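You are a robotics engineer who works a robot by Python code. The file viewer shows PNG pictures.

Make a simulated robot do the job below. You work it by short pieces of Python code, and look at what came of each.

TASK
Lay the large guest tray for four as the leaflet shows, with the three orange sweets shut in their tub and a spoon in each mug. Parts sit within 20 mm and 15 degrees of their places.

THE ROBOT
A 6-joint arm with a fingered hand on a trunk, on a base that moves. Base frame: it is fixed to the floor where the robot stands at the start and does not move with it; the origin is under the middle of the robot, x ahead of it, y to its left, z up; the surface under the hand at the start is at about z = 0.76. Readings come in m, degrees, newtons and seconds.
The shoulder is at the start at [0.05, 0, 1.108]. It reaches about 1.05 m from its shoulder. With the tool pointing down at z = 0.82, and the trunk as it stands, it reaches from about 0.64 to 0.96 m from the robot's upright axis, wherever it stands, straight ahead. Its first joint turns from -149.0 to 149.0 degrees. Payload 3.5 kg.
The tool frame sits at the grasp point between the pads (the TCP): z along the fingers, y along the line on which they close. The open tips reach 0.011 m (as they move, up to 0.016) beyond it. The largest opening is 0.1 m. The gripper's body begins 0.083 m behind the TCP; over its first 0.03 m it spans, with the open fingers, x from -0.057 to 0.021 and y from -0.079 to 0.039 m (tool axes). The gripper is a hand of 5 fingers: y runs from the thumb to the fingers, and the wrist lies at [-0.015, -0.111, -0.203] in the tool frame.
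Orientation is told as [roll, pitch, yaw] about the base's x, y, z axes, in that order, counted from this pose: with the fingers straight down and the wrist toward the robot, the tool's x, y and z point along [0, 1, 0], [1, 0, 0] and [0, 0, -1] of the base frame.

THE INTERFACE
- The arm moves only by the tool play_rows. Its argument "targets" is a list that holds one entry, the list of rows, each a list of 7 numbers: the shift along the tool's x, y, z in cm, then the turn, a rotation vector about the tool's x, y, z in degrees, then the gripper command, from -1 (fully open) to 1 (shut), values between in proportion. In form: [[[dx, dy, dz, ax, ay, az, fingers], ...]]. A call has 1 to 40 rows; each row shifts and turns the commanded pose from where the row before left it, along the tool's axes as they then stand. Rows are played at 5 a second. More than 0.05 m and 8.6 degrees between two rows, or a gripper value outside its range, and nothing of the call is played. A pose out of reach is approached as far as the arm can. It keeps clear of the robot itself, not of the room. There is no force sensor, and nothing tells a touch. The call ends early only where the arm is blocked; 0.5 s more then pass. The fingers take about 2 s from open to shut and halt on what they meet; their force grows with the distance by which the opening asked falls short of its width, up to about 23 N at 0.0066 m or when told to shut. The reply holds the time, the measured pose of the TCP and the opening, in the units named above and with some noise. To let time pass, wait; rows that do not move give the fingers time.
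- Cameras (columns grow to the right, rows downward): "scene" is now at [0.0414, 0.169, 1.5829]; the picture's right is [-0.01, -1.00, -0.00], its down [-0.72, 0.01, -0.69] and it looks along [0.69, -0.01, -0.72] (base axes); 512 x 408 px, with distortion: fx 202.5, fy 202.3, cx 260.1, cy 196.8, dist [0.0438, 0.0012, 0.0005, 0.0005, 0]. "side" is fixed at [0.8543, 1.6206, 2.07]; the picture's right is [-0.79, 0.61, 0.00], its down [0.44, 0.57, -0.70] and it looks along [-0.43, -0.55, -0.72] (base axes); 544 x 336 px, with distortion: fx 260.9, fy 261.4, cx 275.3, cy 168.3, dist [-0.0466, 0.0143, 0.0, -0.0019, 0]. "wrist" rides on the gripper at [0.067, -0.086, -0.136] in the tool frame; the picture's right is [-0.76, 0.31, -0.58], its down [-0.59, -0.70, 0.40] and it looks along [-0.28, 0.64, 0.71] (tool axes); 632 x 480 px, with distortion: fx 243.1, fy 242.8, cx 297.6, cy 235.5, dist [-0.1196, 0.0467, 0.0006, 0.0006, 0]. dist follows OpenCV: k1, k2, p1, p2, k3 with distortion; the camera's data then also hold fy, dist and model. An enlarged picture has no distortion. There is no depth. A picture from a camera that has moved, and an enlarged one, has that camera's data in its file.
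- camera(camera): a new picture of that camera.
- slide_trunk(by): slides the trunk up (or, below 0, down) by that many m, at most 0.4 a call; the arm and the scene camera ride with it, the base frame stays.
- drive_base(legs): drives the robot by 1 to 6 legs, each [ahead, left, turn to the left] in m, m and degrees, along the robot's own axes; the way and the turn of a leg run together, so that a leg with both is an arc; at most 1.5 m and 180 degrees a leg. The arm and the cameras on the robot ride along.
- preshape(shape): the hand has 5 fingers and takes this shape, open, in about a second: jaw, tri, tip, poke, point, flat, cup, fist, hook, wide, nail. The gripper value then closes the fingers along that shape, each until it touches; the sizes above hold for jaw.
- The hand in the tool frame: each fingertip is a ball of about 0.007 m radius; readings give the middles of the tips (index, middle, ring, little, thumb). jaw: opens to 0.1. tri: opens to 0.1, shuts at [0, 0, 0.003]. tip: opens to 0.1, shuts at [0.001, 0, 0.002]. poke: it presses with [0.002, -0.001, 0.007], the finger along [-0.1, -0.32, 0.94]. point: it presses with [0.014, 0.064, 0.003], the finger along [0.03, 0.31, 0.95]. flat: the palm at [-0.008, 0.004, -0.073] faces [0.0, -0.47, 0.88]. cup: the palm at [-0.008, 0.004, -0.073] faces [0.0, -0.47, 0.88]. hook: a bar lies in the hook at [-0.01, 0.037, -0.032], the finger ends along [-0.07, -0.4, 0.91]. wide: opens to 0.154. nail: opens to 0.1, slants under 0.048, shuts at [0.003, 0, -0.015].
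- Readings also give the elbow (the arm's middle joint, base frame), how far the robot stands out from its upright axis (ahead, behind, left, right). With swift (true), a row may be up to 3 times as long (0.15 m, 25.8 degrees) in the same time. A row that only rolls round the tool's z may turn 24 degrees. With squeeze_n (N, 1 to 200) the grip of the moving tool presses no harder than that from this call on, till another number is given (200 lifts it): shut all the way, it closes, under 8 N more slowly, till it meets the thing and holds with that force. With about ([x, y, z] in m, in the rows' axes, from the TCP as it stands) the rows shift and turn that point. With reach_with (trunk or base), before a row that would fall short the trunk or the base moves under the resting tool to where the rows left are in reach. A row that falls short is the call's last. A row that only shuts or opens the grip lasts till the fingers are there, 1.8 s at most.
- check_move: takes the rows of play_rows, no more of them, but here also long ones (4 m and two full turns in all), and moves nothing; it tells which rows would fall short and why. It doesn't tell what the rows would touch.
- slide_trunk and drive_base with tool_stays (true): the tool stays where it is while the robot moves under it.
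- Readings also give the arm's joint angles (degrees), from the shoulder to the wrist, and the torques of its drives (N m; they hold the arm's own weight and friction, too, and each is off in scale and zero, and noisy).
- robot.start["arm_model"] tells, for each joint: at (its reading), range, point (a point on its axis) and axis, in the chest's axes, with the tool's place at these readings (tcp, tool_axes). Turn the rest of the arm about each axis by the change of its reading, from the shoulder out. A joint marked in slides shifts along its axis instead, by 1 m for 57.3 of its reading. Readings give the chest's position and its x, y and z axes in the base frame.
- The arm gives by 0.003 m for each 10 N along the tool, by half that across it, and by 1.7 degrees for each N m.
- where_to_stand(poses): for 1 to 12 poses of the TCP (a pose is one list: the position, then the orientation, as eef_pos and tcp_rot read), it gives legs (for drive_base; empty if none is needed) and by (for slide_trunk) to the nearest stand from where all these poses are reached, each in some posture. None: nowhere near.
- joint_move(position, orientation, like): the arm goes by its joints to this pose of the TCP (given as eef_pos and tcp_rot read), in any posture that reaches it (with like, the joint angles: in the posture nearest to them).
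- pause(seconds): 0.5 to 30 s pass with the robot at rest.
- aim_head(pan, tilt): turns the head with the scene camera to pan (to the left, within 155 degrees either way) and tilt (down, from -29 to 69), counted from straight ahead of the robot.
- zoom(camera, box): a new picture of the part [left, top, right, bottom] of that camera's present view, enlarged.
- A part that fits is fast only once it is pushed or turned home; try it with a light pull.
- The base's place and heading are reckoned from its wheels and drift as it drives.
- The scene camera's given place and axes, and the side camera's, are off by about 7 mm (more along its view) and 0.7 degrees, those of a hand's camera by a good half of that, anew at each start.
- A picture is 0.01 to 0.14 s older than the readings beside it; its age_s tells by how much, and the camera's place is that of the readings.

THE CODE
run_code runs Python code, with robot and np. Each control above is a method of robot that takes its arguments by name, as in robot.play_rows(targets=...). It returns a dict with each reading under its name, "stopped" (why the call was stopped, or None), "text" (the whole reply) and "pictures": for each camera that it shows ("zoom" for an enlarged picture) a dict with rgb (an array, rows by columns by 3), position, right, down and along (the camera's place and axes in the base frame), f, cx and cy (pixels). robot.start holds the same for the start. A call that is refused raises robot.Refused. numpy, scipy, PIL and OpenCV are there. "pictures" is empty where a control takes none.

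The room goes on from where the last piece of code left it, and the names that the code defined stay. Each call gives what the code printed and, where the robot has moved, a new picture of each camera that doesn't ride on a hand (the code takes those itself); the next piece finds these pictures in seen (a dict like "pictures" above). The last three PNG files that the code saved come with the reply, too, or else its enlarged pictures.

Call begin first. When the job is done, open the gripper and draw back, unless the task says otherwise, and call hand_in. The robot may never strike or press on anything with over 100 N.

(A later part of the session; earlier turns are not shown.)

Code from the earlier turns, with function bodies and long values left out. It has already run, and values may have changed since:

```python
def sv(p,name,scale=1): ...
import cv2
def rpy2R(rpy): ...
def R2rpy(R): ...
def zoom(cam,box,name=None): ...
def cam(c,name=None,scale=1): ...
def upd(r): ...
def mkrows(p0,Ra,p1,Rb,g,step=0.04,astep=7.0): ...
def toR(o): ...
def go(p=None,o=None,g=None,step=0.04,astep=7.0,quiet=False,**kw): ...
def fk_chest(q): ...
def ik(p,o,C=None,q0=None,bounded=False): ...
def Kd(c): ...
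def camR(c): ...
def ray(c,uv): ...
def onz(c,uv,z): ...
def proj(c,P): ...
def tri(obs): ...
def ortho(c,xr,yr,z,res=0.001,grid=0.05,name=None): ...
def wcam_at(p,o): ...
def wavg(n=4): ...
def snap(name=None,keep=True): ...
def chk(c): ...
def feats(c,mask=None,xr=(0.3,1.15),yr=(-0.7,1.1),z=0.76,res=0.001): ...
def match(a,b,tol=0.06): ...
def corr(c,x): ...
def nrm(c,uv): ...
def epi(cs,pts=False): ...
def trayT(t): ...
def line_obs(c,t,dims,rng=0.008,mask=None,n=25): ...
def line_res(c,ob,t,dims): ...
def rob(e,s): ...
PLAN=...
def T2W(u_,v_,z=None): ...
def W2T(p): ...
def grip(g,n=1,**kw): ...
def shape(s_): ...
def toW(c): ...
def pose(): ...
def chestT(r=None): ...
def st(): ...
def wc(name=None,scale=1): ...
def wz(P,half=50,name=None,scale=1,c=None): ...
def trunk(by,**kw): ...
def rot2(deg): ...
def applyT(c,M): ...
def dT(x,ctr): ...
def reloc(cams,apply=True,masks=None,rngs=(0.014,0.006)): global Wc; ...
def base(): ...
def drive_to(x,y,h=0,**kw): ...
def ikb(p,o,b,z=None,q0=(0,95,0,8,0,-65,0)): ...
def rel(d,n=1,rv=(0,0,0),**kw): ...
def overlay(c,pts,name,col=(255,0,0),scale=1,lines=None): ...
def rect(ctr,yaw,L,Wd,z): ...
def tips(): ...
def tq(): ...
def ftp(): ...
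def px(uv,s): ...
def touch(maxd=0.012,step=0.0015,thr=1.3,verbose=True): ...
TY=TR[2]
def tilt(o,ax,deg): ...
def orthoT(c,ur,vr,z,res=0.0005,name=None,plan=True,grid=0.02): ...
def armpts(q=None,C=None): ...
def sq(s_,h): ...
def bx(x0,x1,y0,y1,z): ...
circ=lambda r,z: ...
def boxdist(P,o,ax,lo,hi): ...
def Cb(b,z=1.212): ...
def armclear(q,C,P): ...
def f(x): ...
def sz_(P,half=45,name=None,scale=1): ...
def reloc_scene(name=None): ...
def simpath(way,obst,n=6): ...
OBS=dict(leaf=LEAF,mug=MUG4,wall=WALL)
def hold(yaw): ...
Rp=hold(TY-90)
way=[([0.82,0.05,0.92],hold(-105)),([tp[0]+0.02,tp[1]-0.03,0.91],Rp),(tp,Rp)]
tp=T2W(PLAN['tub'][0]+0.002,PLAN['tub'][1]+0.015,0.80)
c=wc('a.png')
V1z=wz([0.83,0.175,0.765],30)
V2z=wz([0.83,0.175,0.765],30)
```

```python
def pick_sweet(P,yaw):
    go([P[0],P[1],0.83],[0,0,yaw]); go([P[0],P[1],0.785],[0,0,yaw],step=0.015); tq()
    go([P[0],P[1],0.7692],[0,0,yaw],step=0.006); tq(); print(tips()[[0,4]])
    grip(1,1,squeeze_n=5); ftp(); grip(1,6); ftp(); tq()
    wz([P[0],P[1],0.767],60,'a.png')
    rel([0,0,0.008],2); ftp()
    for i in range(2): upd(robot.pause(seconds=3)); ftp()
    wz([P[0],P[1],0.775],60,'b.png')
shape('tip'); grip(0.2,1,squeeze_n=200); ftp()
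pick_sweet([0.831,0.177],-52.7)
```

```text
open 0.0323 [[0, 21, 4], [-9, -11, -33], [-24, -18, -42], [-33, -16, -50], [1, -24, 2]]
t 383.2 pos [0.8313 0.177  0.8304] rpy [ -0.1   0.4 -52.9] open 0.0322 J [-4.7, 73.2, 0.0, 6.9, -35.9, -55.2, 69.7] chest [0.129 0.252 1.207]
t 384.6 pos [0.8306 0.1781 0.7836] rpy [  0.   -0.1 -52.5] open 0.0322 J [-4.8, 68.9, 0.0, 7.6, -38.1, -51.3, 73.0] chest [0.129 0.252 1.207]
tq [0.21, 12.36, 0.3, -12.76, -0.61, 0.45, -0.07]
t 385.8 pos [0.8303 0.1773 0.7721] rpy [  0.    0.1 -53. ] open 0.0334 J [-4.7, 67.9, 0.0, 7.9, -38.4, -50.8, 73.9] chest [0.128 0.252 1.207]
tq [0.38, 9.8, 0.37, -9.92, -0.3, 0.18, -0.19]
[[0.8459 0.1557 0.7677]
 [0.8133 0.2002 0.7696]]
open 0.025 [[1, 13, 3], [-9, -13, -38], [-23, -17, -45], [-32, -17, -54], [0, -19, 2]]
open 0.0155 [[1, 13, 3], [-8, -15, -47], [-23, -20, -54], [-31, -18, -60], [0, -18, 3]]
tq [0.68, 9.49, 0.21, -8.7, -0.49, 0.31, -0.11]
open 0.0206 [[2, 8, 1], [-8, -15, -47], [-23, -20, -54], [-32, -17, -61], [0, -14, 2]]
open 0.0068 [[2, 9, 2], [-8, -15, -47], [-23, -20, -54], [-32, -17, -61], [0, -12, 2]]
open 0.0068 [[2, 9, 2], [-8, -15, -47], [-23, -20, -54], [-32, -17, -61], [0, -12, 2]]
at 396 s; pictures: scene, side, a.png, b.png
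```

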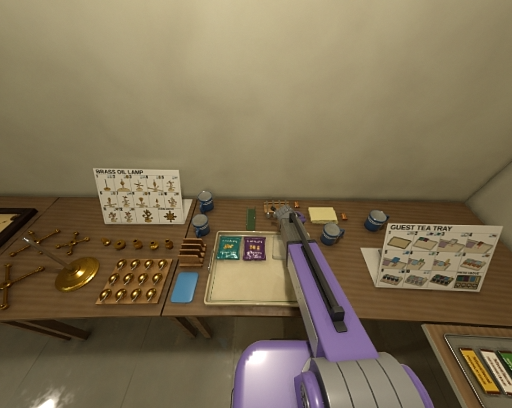

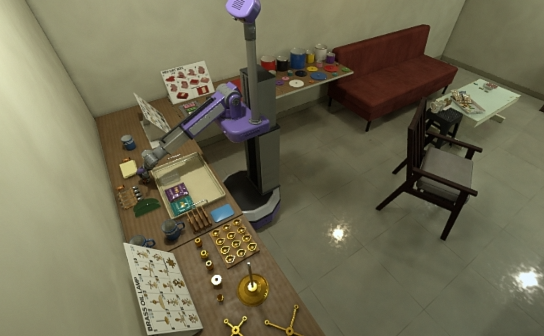

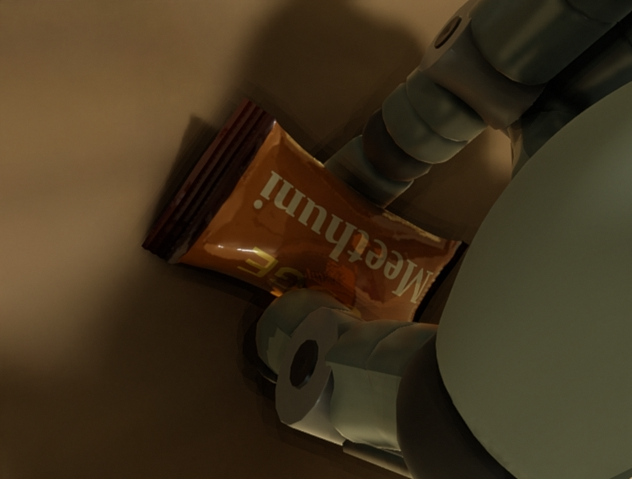

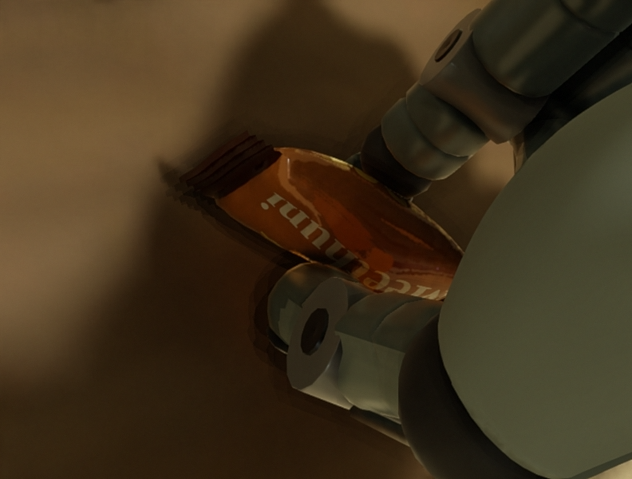

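```python
rel([0,0,0.015],3); ftp(); st()
a=wz(pose()[0],60)
for i in range(2): upd(robot.pause(seconds=4)); ftp()
b=wz(pose()[0],60); sv(np.hstack([a['rgb'],b['rgb']]),'a.png')
zoom('side',[120,140,190,200],'b.png');
```

```text
open 0.0076 [[2, 10, 2], [-8, -15, -47], [-23, -20, -54], [-32, -17, -61], [0, -14, 2]]
t 397.0 pos [0.8325 0.1767 0.7928] rpy [ -0.2  -0.1 -52.9] open 0.0076 J [-4.8, 69.7, 0.0, 7.5, -37.9, -52.3, 72.7] chest [0.13  0.253 1.207]
open 0.0076 [[2, 10, 2], [-8, -15, -47], [-23, -20, -54], [-32, -17, -61], [0, -14, 2]]
open 0.0049 [[2, 6, 2], [-8, -15, -47], [-23, -20, -54], [-32, -17, -61], [2, -5, 2]]
at 405 s; pictures: scene, side, a.png, b.png
```

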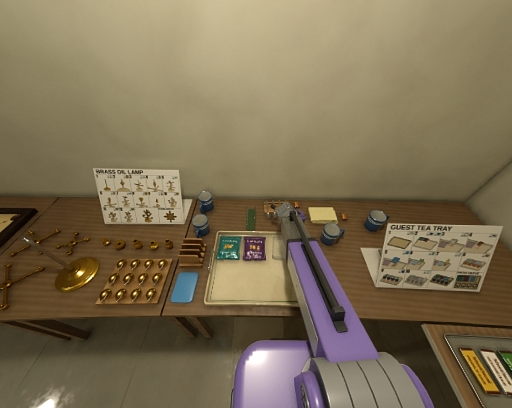

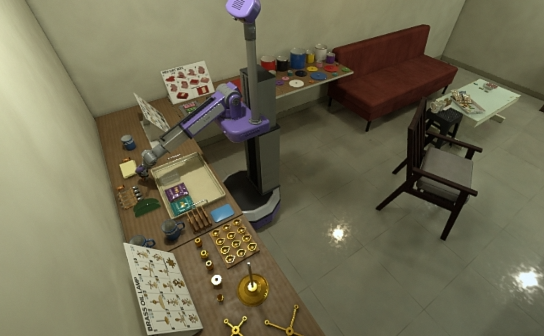

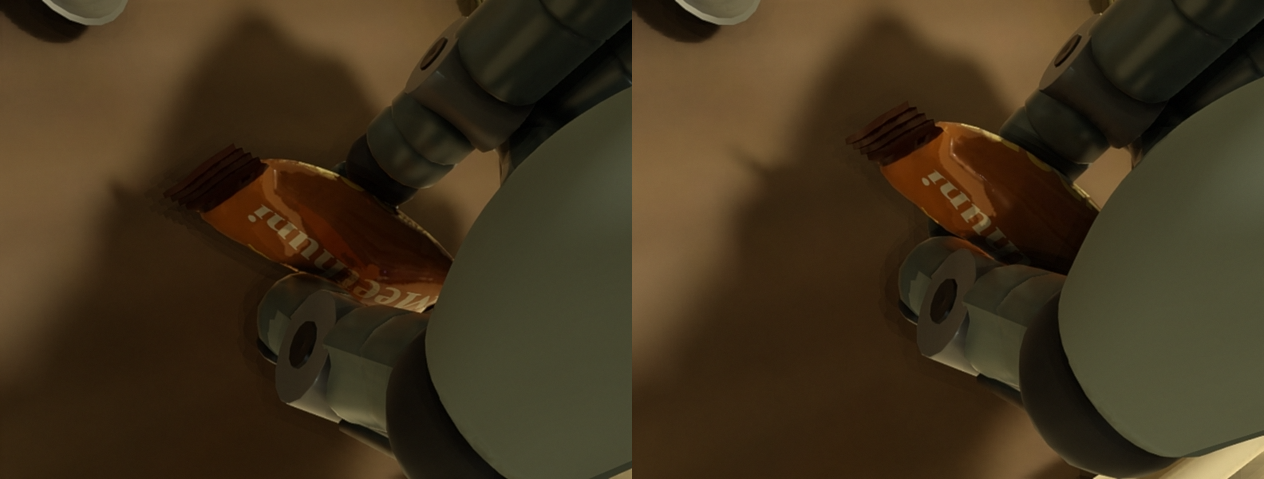

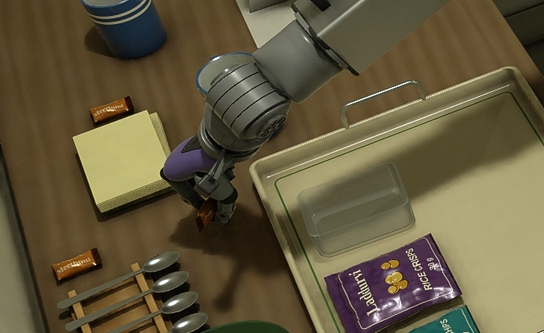

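```python
TUB=T2W(0.087,0.081); TUBY=TY-3
def U2W(a,b,z):
    r_=np.radians(TUBY); p=TUB+a*np.array([np.sin(r_),-np.cos(r_),0])+b*np.array([np.cos(r_),np.sin(r_),0]); p[2]=z; return p
Rs=rpy2R([0,25,TUBY])
way=[([0.825,0.18,0.84],[0,0,-50]),(U2W(0,0.01,0.84),[0,12,TUBY]),(U2W(0,0.01,0.815),Rs),(U2W(0,0.008,0.783),Rs)]
if simpath(way,OBS):
    for p_,o_ in way: go(p_,o_,step=0.015,astep=5); ftp()
tq(); wz(pose()[0],80,'a.png');
```

```text
not ok [0.703 0.265 0.84 ] [ -5.3  72.3   0.   -0.1  -5.2 -47.7  12. ]
path ok False end q [ -4.4  69.1   0.    3.5  -2.  -57.2   9.3] {'leaf': 0.306, 'mug': 0.309, 'wall': 0.139}
tq [0.16, 11.69, 0.48, -12.12, -0.62, 0.54, -0.1]
at 405 s; pictures: a.png
```

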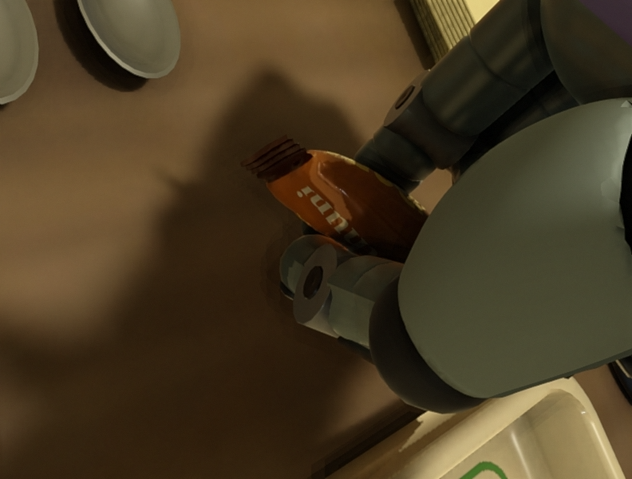

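```python
Rs=rpy2R([0,20,TUBY])
way=[([0.825,0.18,0.84],[0,0,-50]),(U2W(0,0.01,0.84),[0,18,TUBY]),(U2W(-0.002,0.01,0.815),Rs)]
if simpath(way,OBS):
    for p_,o_ in way: go(p_,o_,step=0.015,astep=5); ftp()
    tq(); a=wz(pose()[0],90)
    go(U2W(-0.002,0.010,0.795),Rs,step=0.007); tq()
    touch(0.012,step=0.003,thr=0.8)
    b=wz(pose()[0],90); sv(np.hstack([a['rgb'],b['rgb']]),'a.png')
```

```text
path ok True end q [ -5.   71.5   0.    2.   -3.1 -54.7  10.3] {'leaf': 0.306, 'mug': 0.309, 'wall': 0.139}
t 406.2 pos [0.8228 0.1789 0.8406] rpy [  0.1   0.1 -50.2] open 0.0049 J [-4.6, 73.7, 0.0, 6.0, -35.1, -53.9, 66.9] chest [0.13  0.253 1.207]
open 0.0049 [[2, 6, 2], [-8, -15, -47], [-23, -20, -54], [-32, -17, -61], [2, -5, 2]]
t 408.6 pos [0.7039 0.2666 0.8394] rpy [ 0.1 18.  -7.7] open 0.0049 J [-4.9, 73.7, 0.0, 1.2, -3.1, -55.0, 9.9] chest [0.129 0.253 1.207]
open 0.0049 [[2, 6, 2], [-8, -15, -47], [-23, -20, -54], [-32, -17, -61], [2, -5, 2]]
t 409.4 pos [0.7031 0.2669 0.8138] rpy [-0.  20.2 -8.2] open 0.0049 J [-4.9, 71.5, 0.0, 2.0, -3.1, -54.8, 10.4] chest [0.13  0.253 1.207]
open 0.0049 [[2, 6, 2], [-8, -15, -47], [-23, -20, -54], [-32, -17, -61], [2, -5, 2]]
tq [-0.41, 10.29, 0.09, -11.51, -0.07, 0.66, -0.08]
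t 410.3 pos [0.7023 0.2688 0.7966] rpy [-0.  20.2 -8.2] open 0.0049 J [-5.0, 69.6, 0.0, 2.3, -3.3, -52.8, 10.7] chest [0.13  0.253 1.207]
tq [-0.38, 9.82, 0.56, -12.78, -0.01, 0.74, -0.06]
  cmd 0.7936 meas 0.7936 dtq 0.13 tq6 0.77
  cmd 0.7906 meas 0.7912 dtq 0.49 tq6 0.57
  cmd 0.7876 meas 0.7876 dtq 0.36 tq6 0.74
  cmd 0.7846 meas 0.7857 dtq -0.06 tq6 0.67
at 413 s; pictures: scene, side, a.png
```

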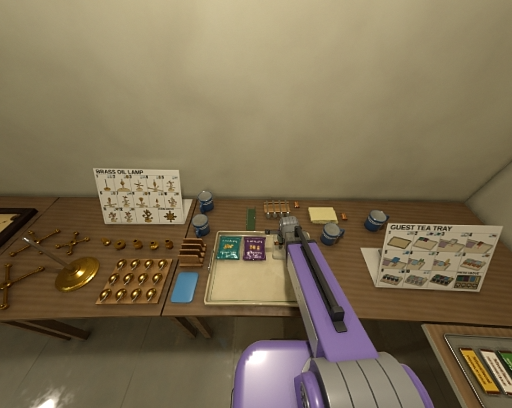

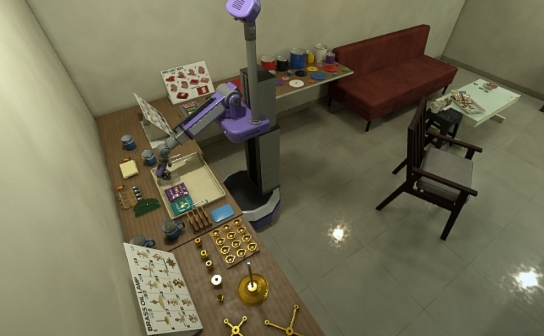

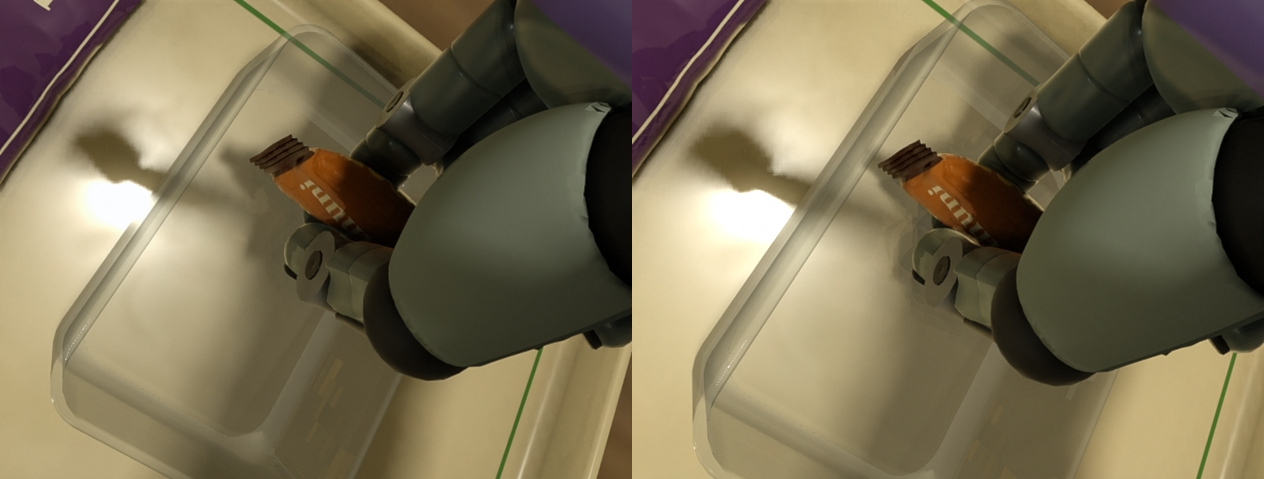

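```python
rel([0,0,0.001]); grip(0.45,3); ftp(); tq()
a=wz(pose()[0],90)
p,R=pose(); rel(-R[:,2]*0.02,3); rel([0,0,0.07],4)
go(U2W(0.0,0.06,0.89),[0,15,TUBY])
c=wc(); b=wz(U2W(0,0,0.78),80); sv(np.hstack([a['rgb'],b['rgb']]),'a.png')
orthoT(c,[0.0,0.2],[0.0,0.17],0.774,0.0003,'b.png');
```

```text
open 0.0289 [[0, 20, 4], [-10, -12, -31], [-22, -17, -41], [-32, -16, -49], [0, -22, 3]]
tq [0.54, 7.55, 0.22, -5.86, -0.1, 0.93, -0.11]
t 418.8 pos [0.7538 0.2589 0.8898] rpy [-0.3 14.9 -7.7] open 0.0287 J [-4.4, 79.8, 0.0, 2.6, -3.8, -57.9, 9.4] chest [0.129 0.252 1.208]
at 419 s; pictures: scene, side, a.png, b.png
```

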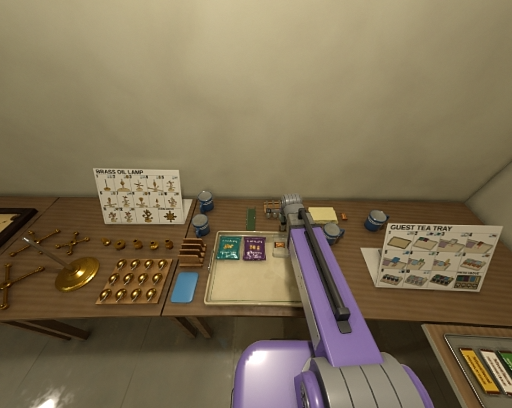

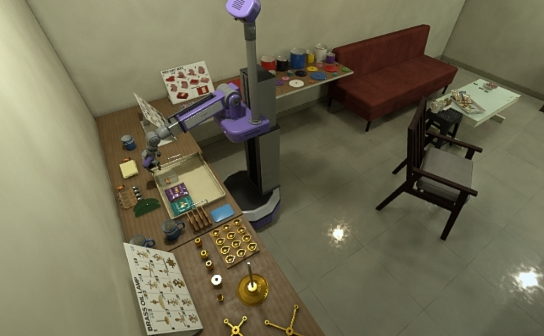

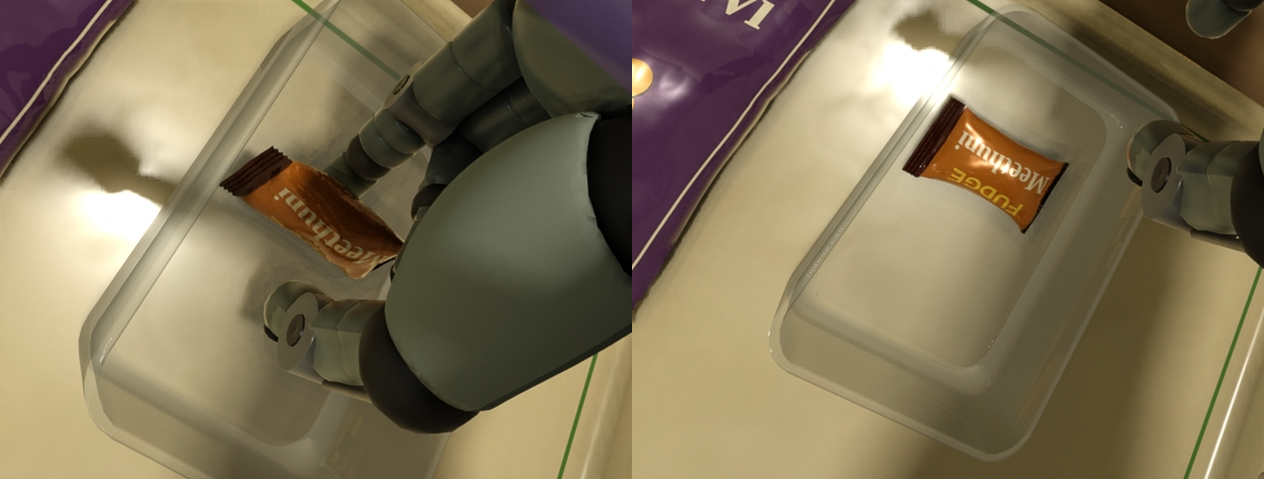

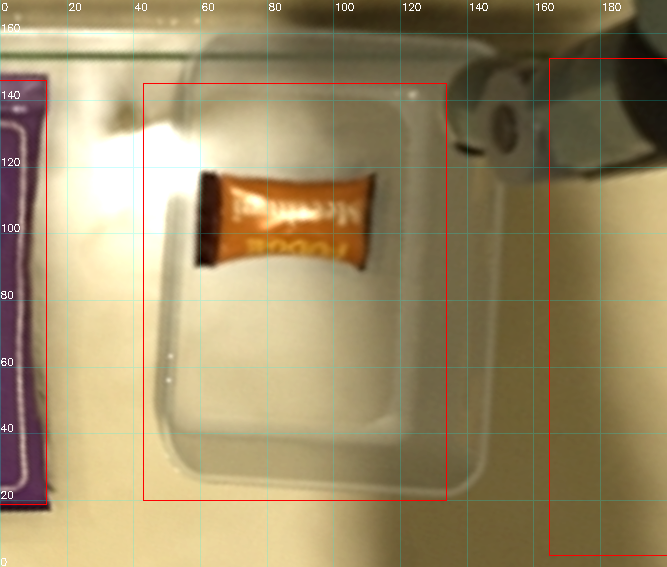

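```python
orthoT(c,[0.0,0.2],[0.0,0.17],0.812,0.0003,'a.png');
TUB=T2W(0.088,0.089)
grip(0.95,1,squeeze_n=5); grip(0.95,5); ftp()
Rs=rpy2R([0,3,TUBY])
way=[(U2W(-0.003,-0.018,0.83),[0,16,TUBY]),(U2W(-0.003,-0.018,0.795),[0,8,TUBY]),(U2W(-0.003,-0.018,0.7805),Rs),(U2W(-0.003,0.005,0.7805),Rs)]
simpath(way,OBS)
```

```text
open 0.0138 [[2, 10, 2], [-9, -12, -33], [-25, -17, -41], [-32, -16, -49], [0, -10, 4]]
  not ok [0.684 0.27  0.83 ] [ -5.8  71.4   0.   -0.1  -4.4 -50.7  11.9]
  not ok [0.684 0.27  0.824] [ -5.9  70.4   0.   -0.3  -4.9 -48.4  12.4]
  not ok [0.684 0.27  0.818] [ -6.   69.3   0.   -0.4  -5.5 -46.1  12.9]
  not ok [0.684 0.27  0.812] [ -6.1  68.3   0.   -0.5  -6.1 -43.8  13.5]
  not ok [0.684 0.27  0.807] [ -6.2  67.2   0.   -0.6  -6.7 -41.4  14.2]
  not ok [0.684 0.27  0.801] [ -6.4  66.1   0.   -0.7  -7.5 -39.1  15. ]
  not ok [0.684 0.27  0.795] [ -6.5  65.    0.   -0.8  -8.4 -36.7  15.9]
  not ok [0.684 0.27  0.793] [ -6.6  64.4   0.   -0.9  -8.9 -35.3  16.5]
  not ok [0.684 0.27  0.79 ] [ -6.6  63.9   0.   -0.9  -9.6 -34.   17.1]
  not ok [0.684 0.27  0.788] [ -6.7  63.3   0.   -1.  -10.2 -32.6  17.8]
  not ok [0.684 0.27  0.785] [ -6.8  62.7   0.   -1.  -11.  -31.3  18.5]
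  not ok [0.684 0.27  0.783] [ -6.9  62.1   0.   -1.1 -11.8 -29.9  19.4]
  not ok [0.684 0.27  0.78 ] [ -7.   61.5   0.   -1.1 -12.7 -28.6  20.3]
  not ok [0.688 0.27  0.78 ] [ -6.9  61.7   0.   -0.9 -12.5 -28.8  20. ]
  not ok [0.691 0.269 0.78 ] [ -6.8  61.9   0.   -0.8 -12.3 -29.   19.7]
  not ok [0.695 0.269 0.78 ] [ -6.7  62.2   0.   -0.6 -12.1 -29.1  19.4]
  not ok [0.699 0.268 0.78 ] [ -6.6  62.4   0.   -0.4 -11.9 -29.3  19.2]
  not ok [0.703 0.268 0.78 ] [ -6.5  62.6   0.   -0.2 -11.7 -29.5  18.9]
path ok False end q [ -6.4  62.8   0.    0.  -11.6 -29.7  18.7] {'leaf': 0.349, 'mug': 0.413, 'wall': 0.206}
at 422 s; pictures: scene, side, a.png
```

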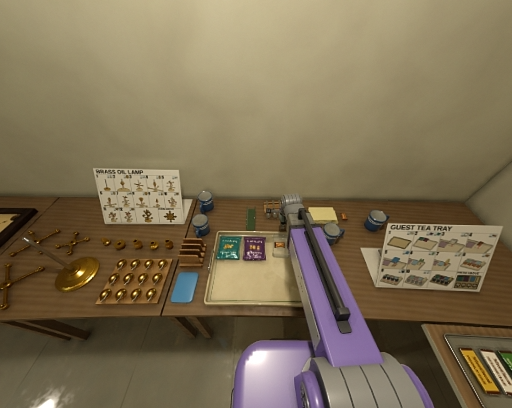

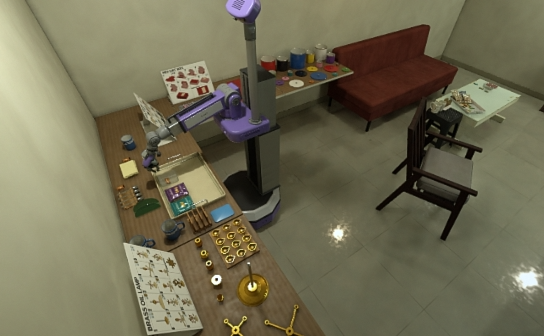

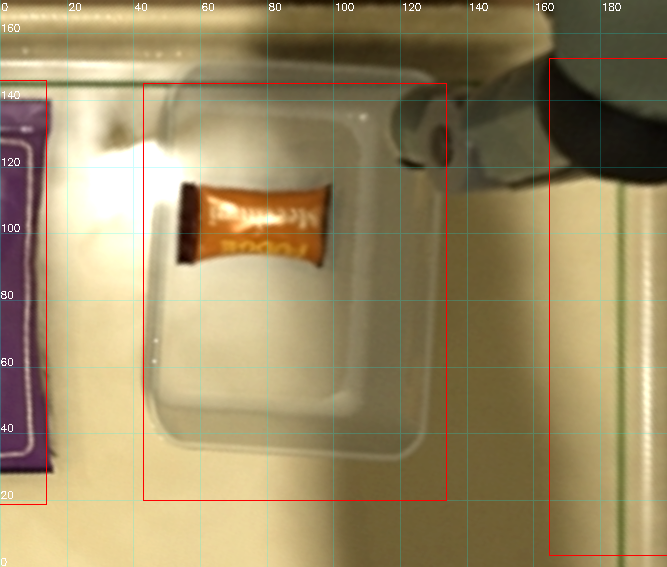

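```python
TUB=T2W(0.088,0.092); TUBY=TY-3.7
go([0.76,0.26,0.93],[0,15,TUBY]); drive_to(0.075,0.10,-4,tool_stays=True); trunk(-0.06,tool_stays=True); reloc_scene()
go(U2W(0,0.03,0.89),[0,8,TUBY]); c=wc(); reloc([c])
Rs=rpy2R([0,0,TUBY])
way=[(U2W(-0.003,-0.021,0.83),Rs),(U2W(-0.003,-0.021,0.795),Rs),(U2W(-0.003,-0.021,0.7805),Rs),(U2W(-0.003,0.005,0.7805),Rs)]
if simpath(way,OBS):
    for (p_,o_),s_ in zip(way,(0.03,0.012,0.005,0.004)): go(p_,o_,step=s_); tq()
a=wz(pose()[0],90,'a.png')
```

```text
t 424.8 pos [0.7608 0.2615 0.9295] rpy [ 0.1 14.8 -8.7] open 0.0138 J [-4.5, 84.2, 0.0, 2.6, -3.7, -62.3, 10.2] chest [0.129 0.253 1.208]
base [0.076 0.099] [0.0774, 0.1017, -4.3]
t 430.4 pos [0.7577 0.259  0.9288] rpy [ 0.1 14.8 -8.8] open 0.0138 J [-19.5, 90.5, 0.0, 6.7, -9.3, -70.3, 25.7] chest [0.075 0.097 1.151]
reloc [1.35 3.12 0.07] inliers R,L,back,front [0, 23, 10, 40] of 73 med 0.04
t 432.4 pos [0.7348 0.2605 0.8907] rpy [ 0.1  8.2 -8.5] open 0.0138 J [-21.0, 85.7, 0.0, 4.0, -13.7, -59.9, 29.7] chest [0.077 0.1   1.151]
reloc [-1.01 -0.01  0.08] inliers R,L,back,front [9, 0, 21, 0] of 30 med 0.05
path ok True end q [-24.1  71.6   0.    2.9 -26.1 -41.2  44.1] {'leaf': 0.327, 'mug': 0.413, 'wall': 0.235}
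t 434.2 pos [0.6831 0.2694 0.8296] rpy [ 0.  -0.3 -8.9] open 0.0138 J [-25.6, 76.3, 0.0, 0.7, -25.3, -45.9, 43.5] chest [0.076 0.099 1.151]
tq [0.63, 10.34, 0.63, -8.29, -0.33, 0.83, -0.1]
t 435.3 pos [0.6849 0.27   0.7967] rpy [-0.1 -0.2 -8.4] open 0.0138 J [-25.6, 72.5, 0.0, 1.2, -26.7, -42.4, 45.2] chest [0.076 0.099 1.151]
tq [0.21, 10.03, 0.43, -11.06, -0.33, 0.92, -0.13]
t 436.6 pos [0.6839 0.2719 0.7816] rpy [-0.1  0.5 -8.4] open 0.0155 J [-25.6, 71.2, 0.0, 1.6, -26.5, -41.8, 45.4] chest [0.077 0.099 1.15 ]
tq [0.05, 7.12, 0.63, -10.03, 0.06, 0.09, -0.23]
t 438.6 pos [0.7077 0.2671 0.7828] rpy [ 0.1  0.1 -8.9] open 0.0151 J [-24.2, 71.8, 0.0, 2.7, -26.2, -41.5, 44.3] chest [0.076 0.099 1.15 ]
tq [0.46, 7.77, 0.52, -6.41, -0.18, 0.33, -0.21]
at 439 s; pictures: scene, side, a.png
```

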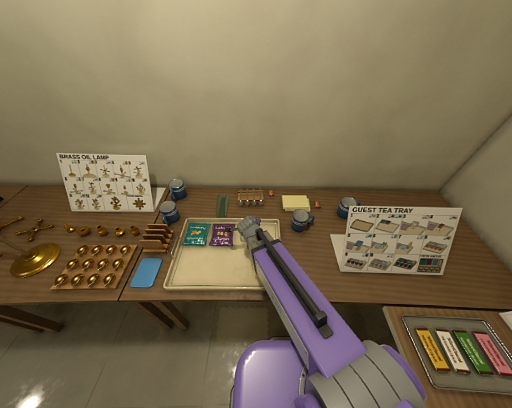

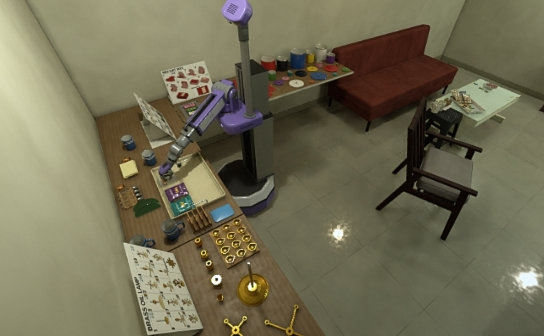

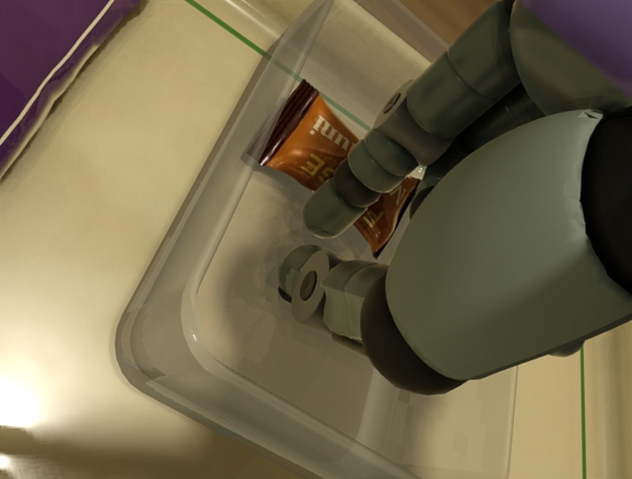

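```python
rel([0,0,0.02],4); rel([0,0,0.05],3); go(T2W(0.088,0.15,0.89),[0,10,TUBY])
c=wc('a.png'); reloc([c],apply=False)
sv(np.hstack([orthoT(c,[0.0,0.2],[0.0,0.2],z_,0.00033) for z_ in(0.812,0.776)]),'b.png')
```

```text
t 444.3 pos [0.7621 0.2606 0.8899] rpy [ 0.1 10.2 -9.1] open 0.0158 J [-19.9, 86.1, 0.0, 5.9, -12.3, -61.9, 28.5] chest [0.077 0.1   1.15 ]
reloc [ 1.87 -0.84 -0.04] inliers R,L,back,front [8, 0, 25, 0] of 33 med 0.03
at 445 s; pictures: scene, side, a.png, b.png
```

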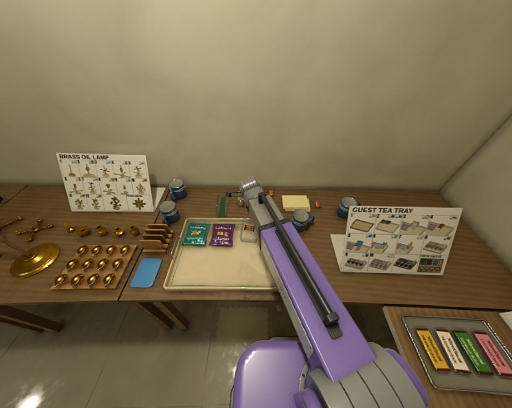

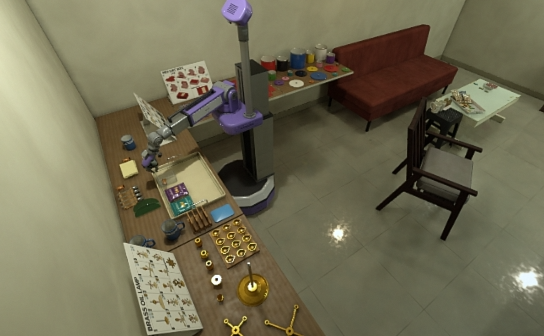

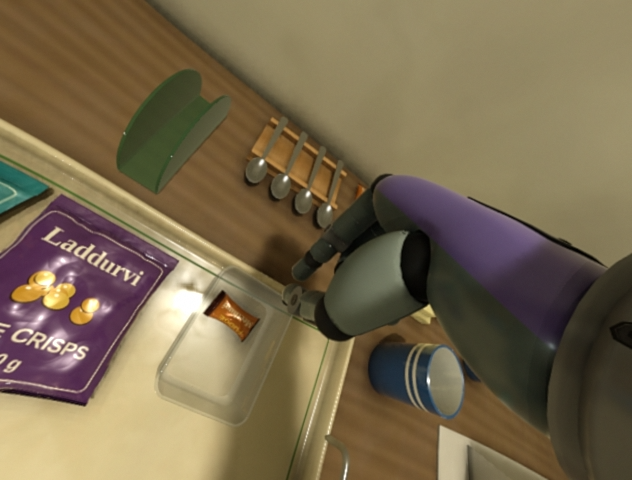

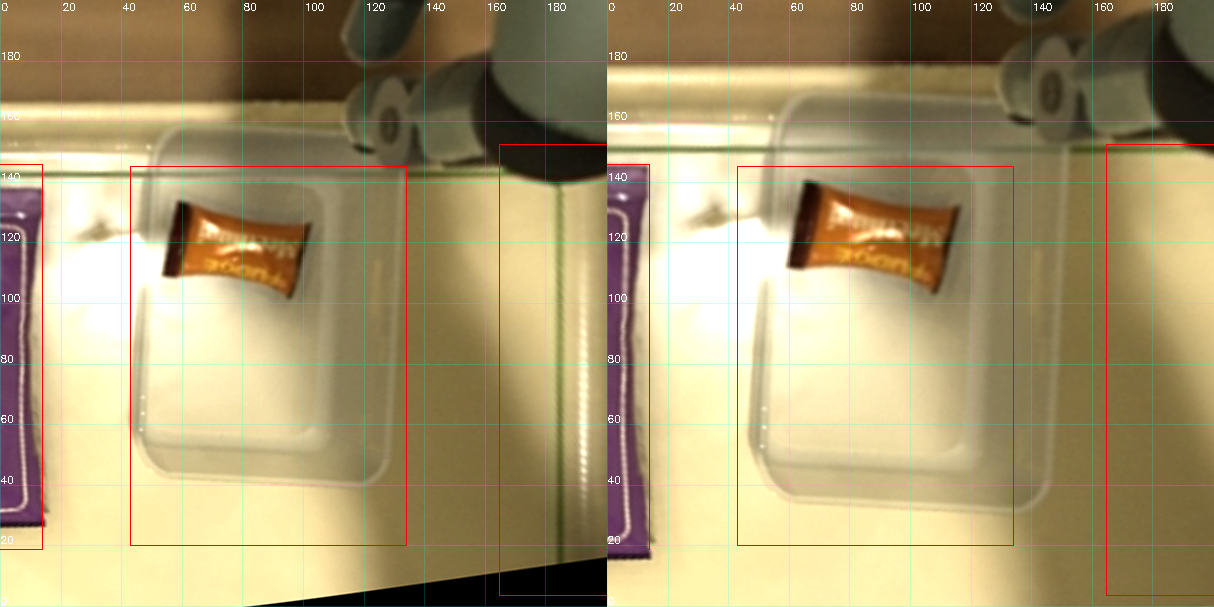

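```python
TUB=T2W(0.088,0.101); TUBY=TY-3
go([0.80,0.10,0.95],[0,0,-40]); go([0.86,-0.08,0.92],[0,0,-80]); V1=wc('a.png'); V1z=wz([0.88,-0.125,0.765],30)
go([0.87,-0.12,0.90],[0,0,-45]); V2=wc(); V2z=wz([0.88,-0.125,0.765],30)
sv(np.hstack([ortho(cc,[0.84,0.92],[-0.165,-0.085],0.766,res=0.00016,grid=0.01) for cc in (V1z,V2z)]),'c.png')
shape('nail'); grip(0.2,1,squeeze_n=200); ftp()
```

```text
t 448.6 pos [0.8001 0.0999 0.9489] rpy [ -0.2  -0.3 -39.7] open 0.0158 J [-10.3, 90.3, 0.0, 5.8, -28.7, -65.5, 52.2] chest [0.078 0.1   1.15 ]
t 450.4 pos [ 0.8596 -0.081   0.9192] rpy [ -0.2   0.2 -80. ] open 0.0158 J [1.8, 87.9, 0.0, 12.8, -35.9, -79.1, 78.6] chest [0.077 0.099 1.15 ]
t 452.7 pos [ 0.8714 -0.1207  0.8998] rpy [ -0.1   0.  -45.2] open 0.0158 J [8.6, 86.1, 0.0, 11.0, -23.2, -55.8, 40.5] chest [0.077 0.099 1.15 ]
open 0.0398 [[2, 27, -14], [-9, -12, -33], [-24, -17, -40], [-32, -16, -49], [2, -27, -14]]
at 456 s; pictures: scene, side, a.png, c.png
```

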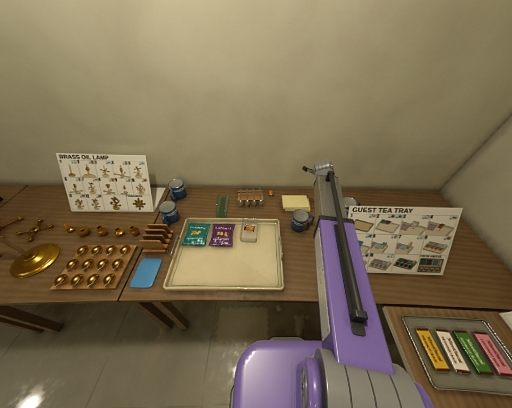

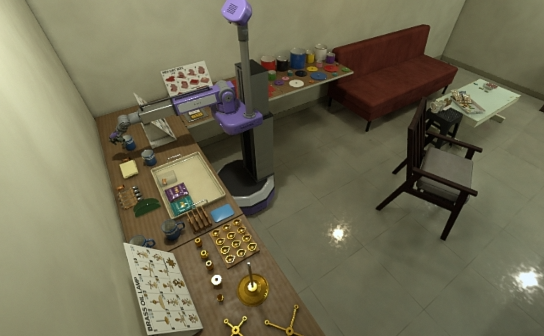

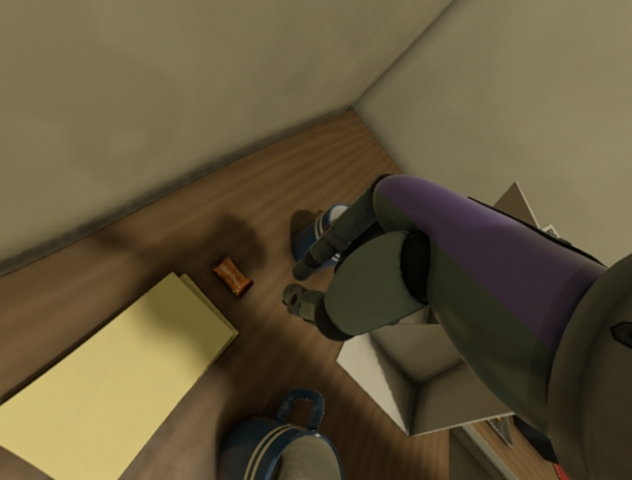

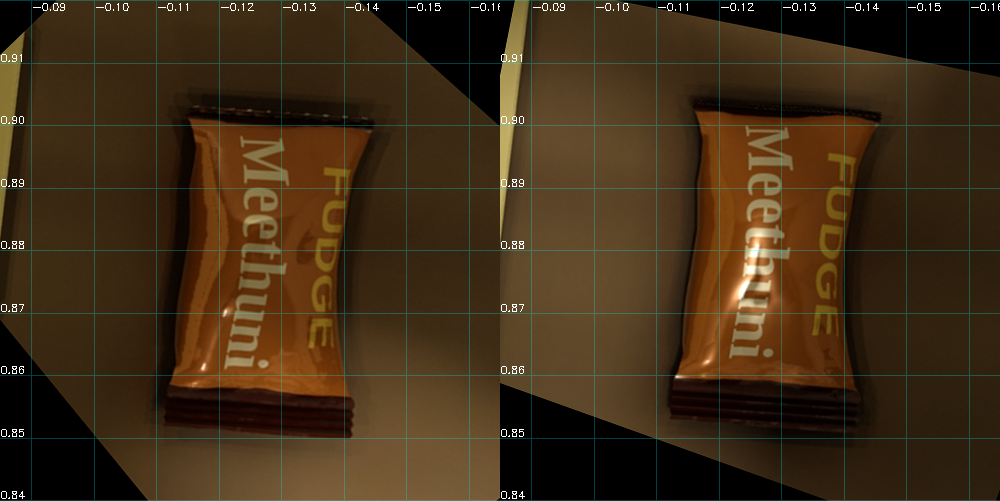

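```python
grip(0.27); ftp()
go([0.87,-0.10,0.93],[0,0,-4]); p,R=pose()
side=cam('side'); u=proj(side,p+np.array([0,0,0.06])); sd=zoom('side',[u[0]-45,u[1]-28,u[0]+45,u[1]+28])
def toolgrid(c,name,scale=2,x=0.0):
    p,R=pose(); L=[]
    for y in np.arange(-0.08,0.081,0.02): L.append([p+R@np.array([x,y,z]) for z in np.linspace(-0.1,0.0,5)])
    for z in np.arange(-0.1,0.001,0.02): L.append([p+R@np.array([x,y,z]) for y in np.linspace(-0.08,0.08,5)])
    im=cv2.resize(c['rgb'],None,fx=scale,fy=scale,interpolation=cv2.INTER_CUBIC); im=np.clip(im*1.4,0,255).astype(np.uint8); ov=im.copy()
    for l in L: cv2.polylines(ov,[((proj(c,l)+.5)*scale-.5).round().astype(np.int32)],False,(0,255,0),1)
    im=cv2.addWeighted(im,0.6,ov,0.4,0)
    for t in tips(): cv2.drawMarker(im,tuple(((proj(c,t)+.5)*scale-.5).round().astype(int).tolist()),(255,0,0),cv2.MARKER_CROSS,10,1)
    sv(im,name)
toolgrid(sd,'a.png',2.5); toolgrid(wc(),'b.png',2)
```

```text
open 0.0373 [[2, 26, -14], [-10, -12, -33], [-24, -17, -41], [-32, -16, -49], [1, -25, -13]]
t 458.9 pos [ 0.868  -0.0983  0.9296] rpy [ 0.  -0.4 -3.7] open 0.0365 J [13.9, 88.6, 0.0, 10.3, 10.9, -52.4, -18.1] chest [0.077 0.099 1.15 ]
at 459 s; pictures: scene, side, a.png, b.png
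```

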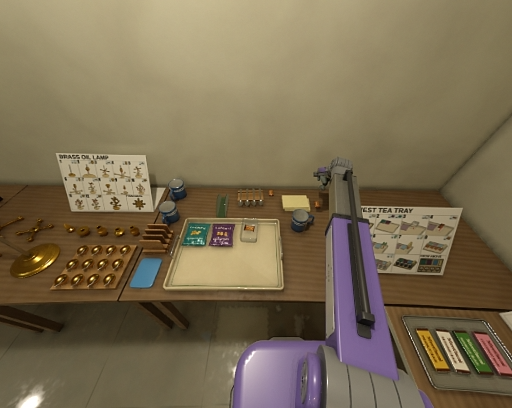

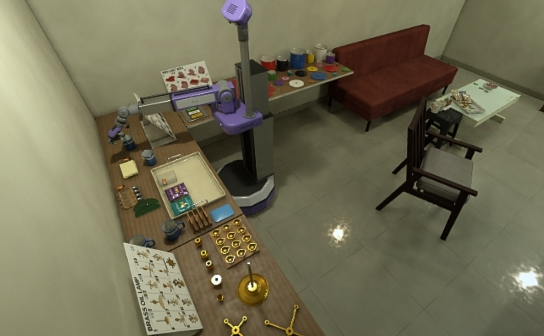

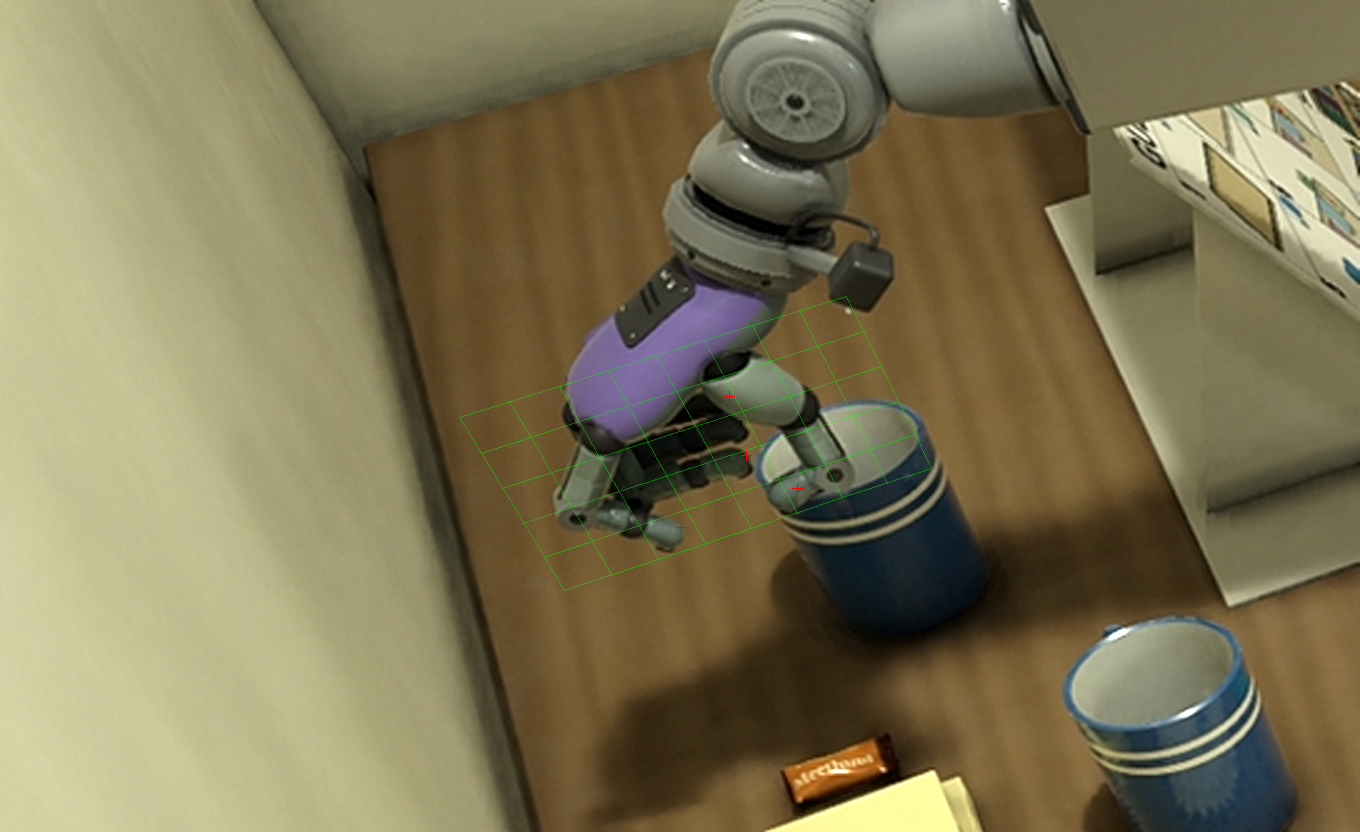

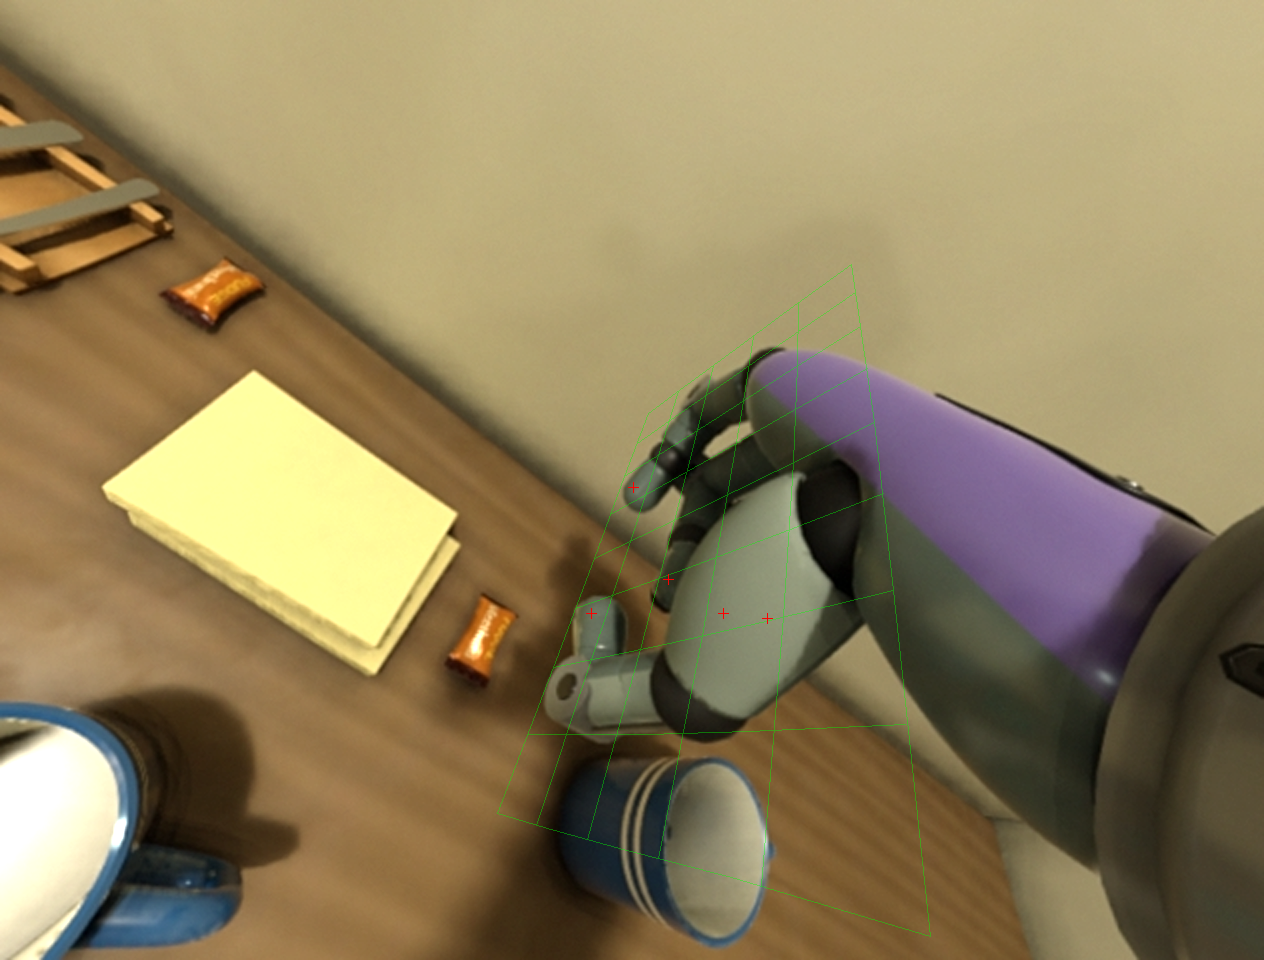

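```python
shape('tip'); grip(0.2,4,squeeze_n=200); ftp()
def pick_sweet(P,o,sq=3,z=0.7695):
    go([P[0],P[1],0.83],o); go([P[0],P[1],0.785],o,step=0.015); tq()
    go([P[0],P[1],z],o,step=0.006); tq(); print(tips()[[0,4]])
    a=wz([P[0],P[1],0.767],60)
    grip(1,1,squeeze_n=sq); ftp(); grip(1,7); ftp(); tq()
    b=wz([P[0],P[1],0.767],60)
    rel([0,0,0.008],2); ftp(); c_=wz([P[0],P[1],0.775],60)
    for i in range(2): upd(robot.pause(seconds=2.5)); ftp()
    d=wz([P[0],P[1],0.775],60)
    sv(np.vstack([np.hstack([a['rgb'],b['rgb']]),np.hstack([c_['rgb'],d['rgb']])]),'a.png')
go([0.8775,-0.1285,0.90],[0,0,-94.3])
pick_sweet([0.8775,-0.1285],tilt([0,0,-94.3],'x',-1))
```

```text
open 0.0382 [[0, 28, 4], [-9, -12, -32], [-24, -18, -41], [-32, -16, -49], [0, -29, 3]]
t 465.2 pos [ 0.8775 -0.1294  0.9004] rpy [ -0.1   0.1 -94.4] open 0.0379 J [4.7, 86.6, 0.0, 15.7, -36.9, -84.7, 88.7] chest [0.077 0.099 1.15 ]
t 466.0 pos [ 0.8777 -0.1274  0.8302] rpy [ -0.3  -0.8 -94.3] open 0.0379 J [4.4, 81.1, 0.0, 16.1, -38.3, -80.8, 92.3] chest [0.077 0.099 1.15 ]
t 467.3 pos [ 0.877  -0.1295  0.7854] rpy [  0.1  -1.3 -94.5] open 0.0379 J [4.4, 77.7, 0.0, 16.6, -39.2, -77.8, 94.7] chest [0.077 0.099 1.15 ]
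tq [0.46, 15.2, 0.39, -7.95, -0.81, 0.17, -0.07]
t 468.4 pos [ 0.8788 -0.1277  0.7717] rpy [  0.1  -0.4 -93.8] open 0.0385 J [4.5, 76.8, 0.0, 16.7, -38.5, -76.6, 94.6] chest [0.075 0.1   1.15 ]
tq [0.99, 9.46, 0.36, -5.61, -0.12, -0.13, -0.21]
[[ 0.8767 -0.1544  0.767 ]
 [ 0.8812 -0.1003  0.7685]]
open 0.0303 [[0, 18, 4], [-9, -12, -32], [-24, -18, -41], [-32, -16, -49], [1, -26, 3]]
open 0.0248 [[0, 16, 4], [-9, -14, -41], [-23, -19, -48], [-31, -17, -56], [1, -26, 3]]
tq [2.42, 9.4, 0.01, -5.16, -0.69, -0.31, -0.17]
open 0.0242 [[1, 17, 4], [-9, -14, -41], [-23, -19, -48], [-31, -17, -56], [0, -24, 3]]
open 0.0287 [[0, 19, 2], [-9, -14, -41], [-23, -19, -48], [-31, -17, -56], [1, -23, 3]]
open 0.0287 [[0, 19, 2], [-9, -14, -41], [-23, -19, -48], [-31, -17, -56], [1, -23, 3]]
at 477 s; pictures: scene, side, a.png
```

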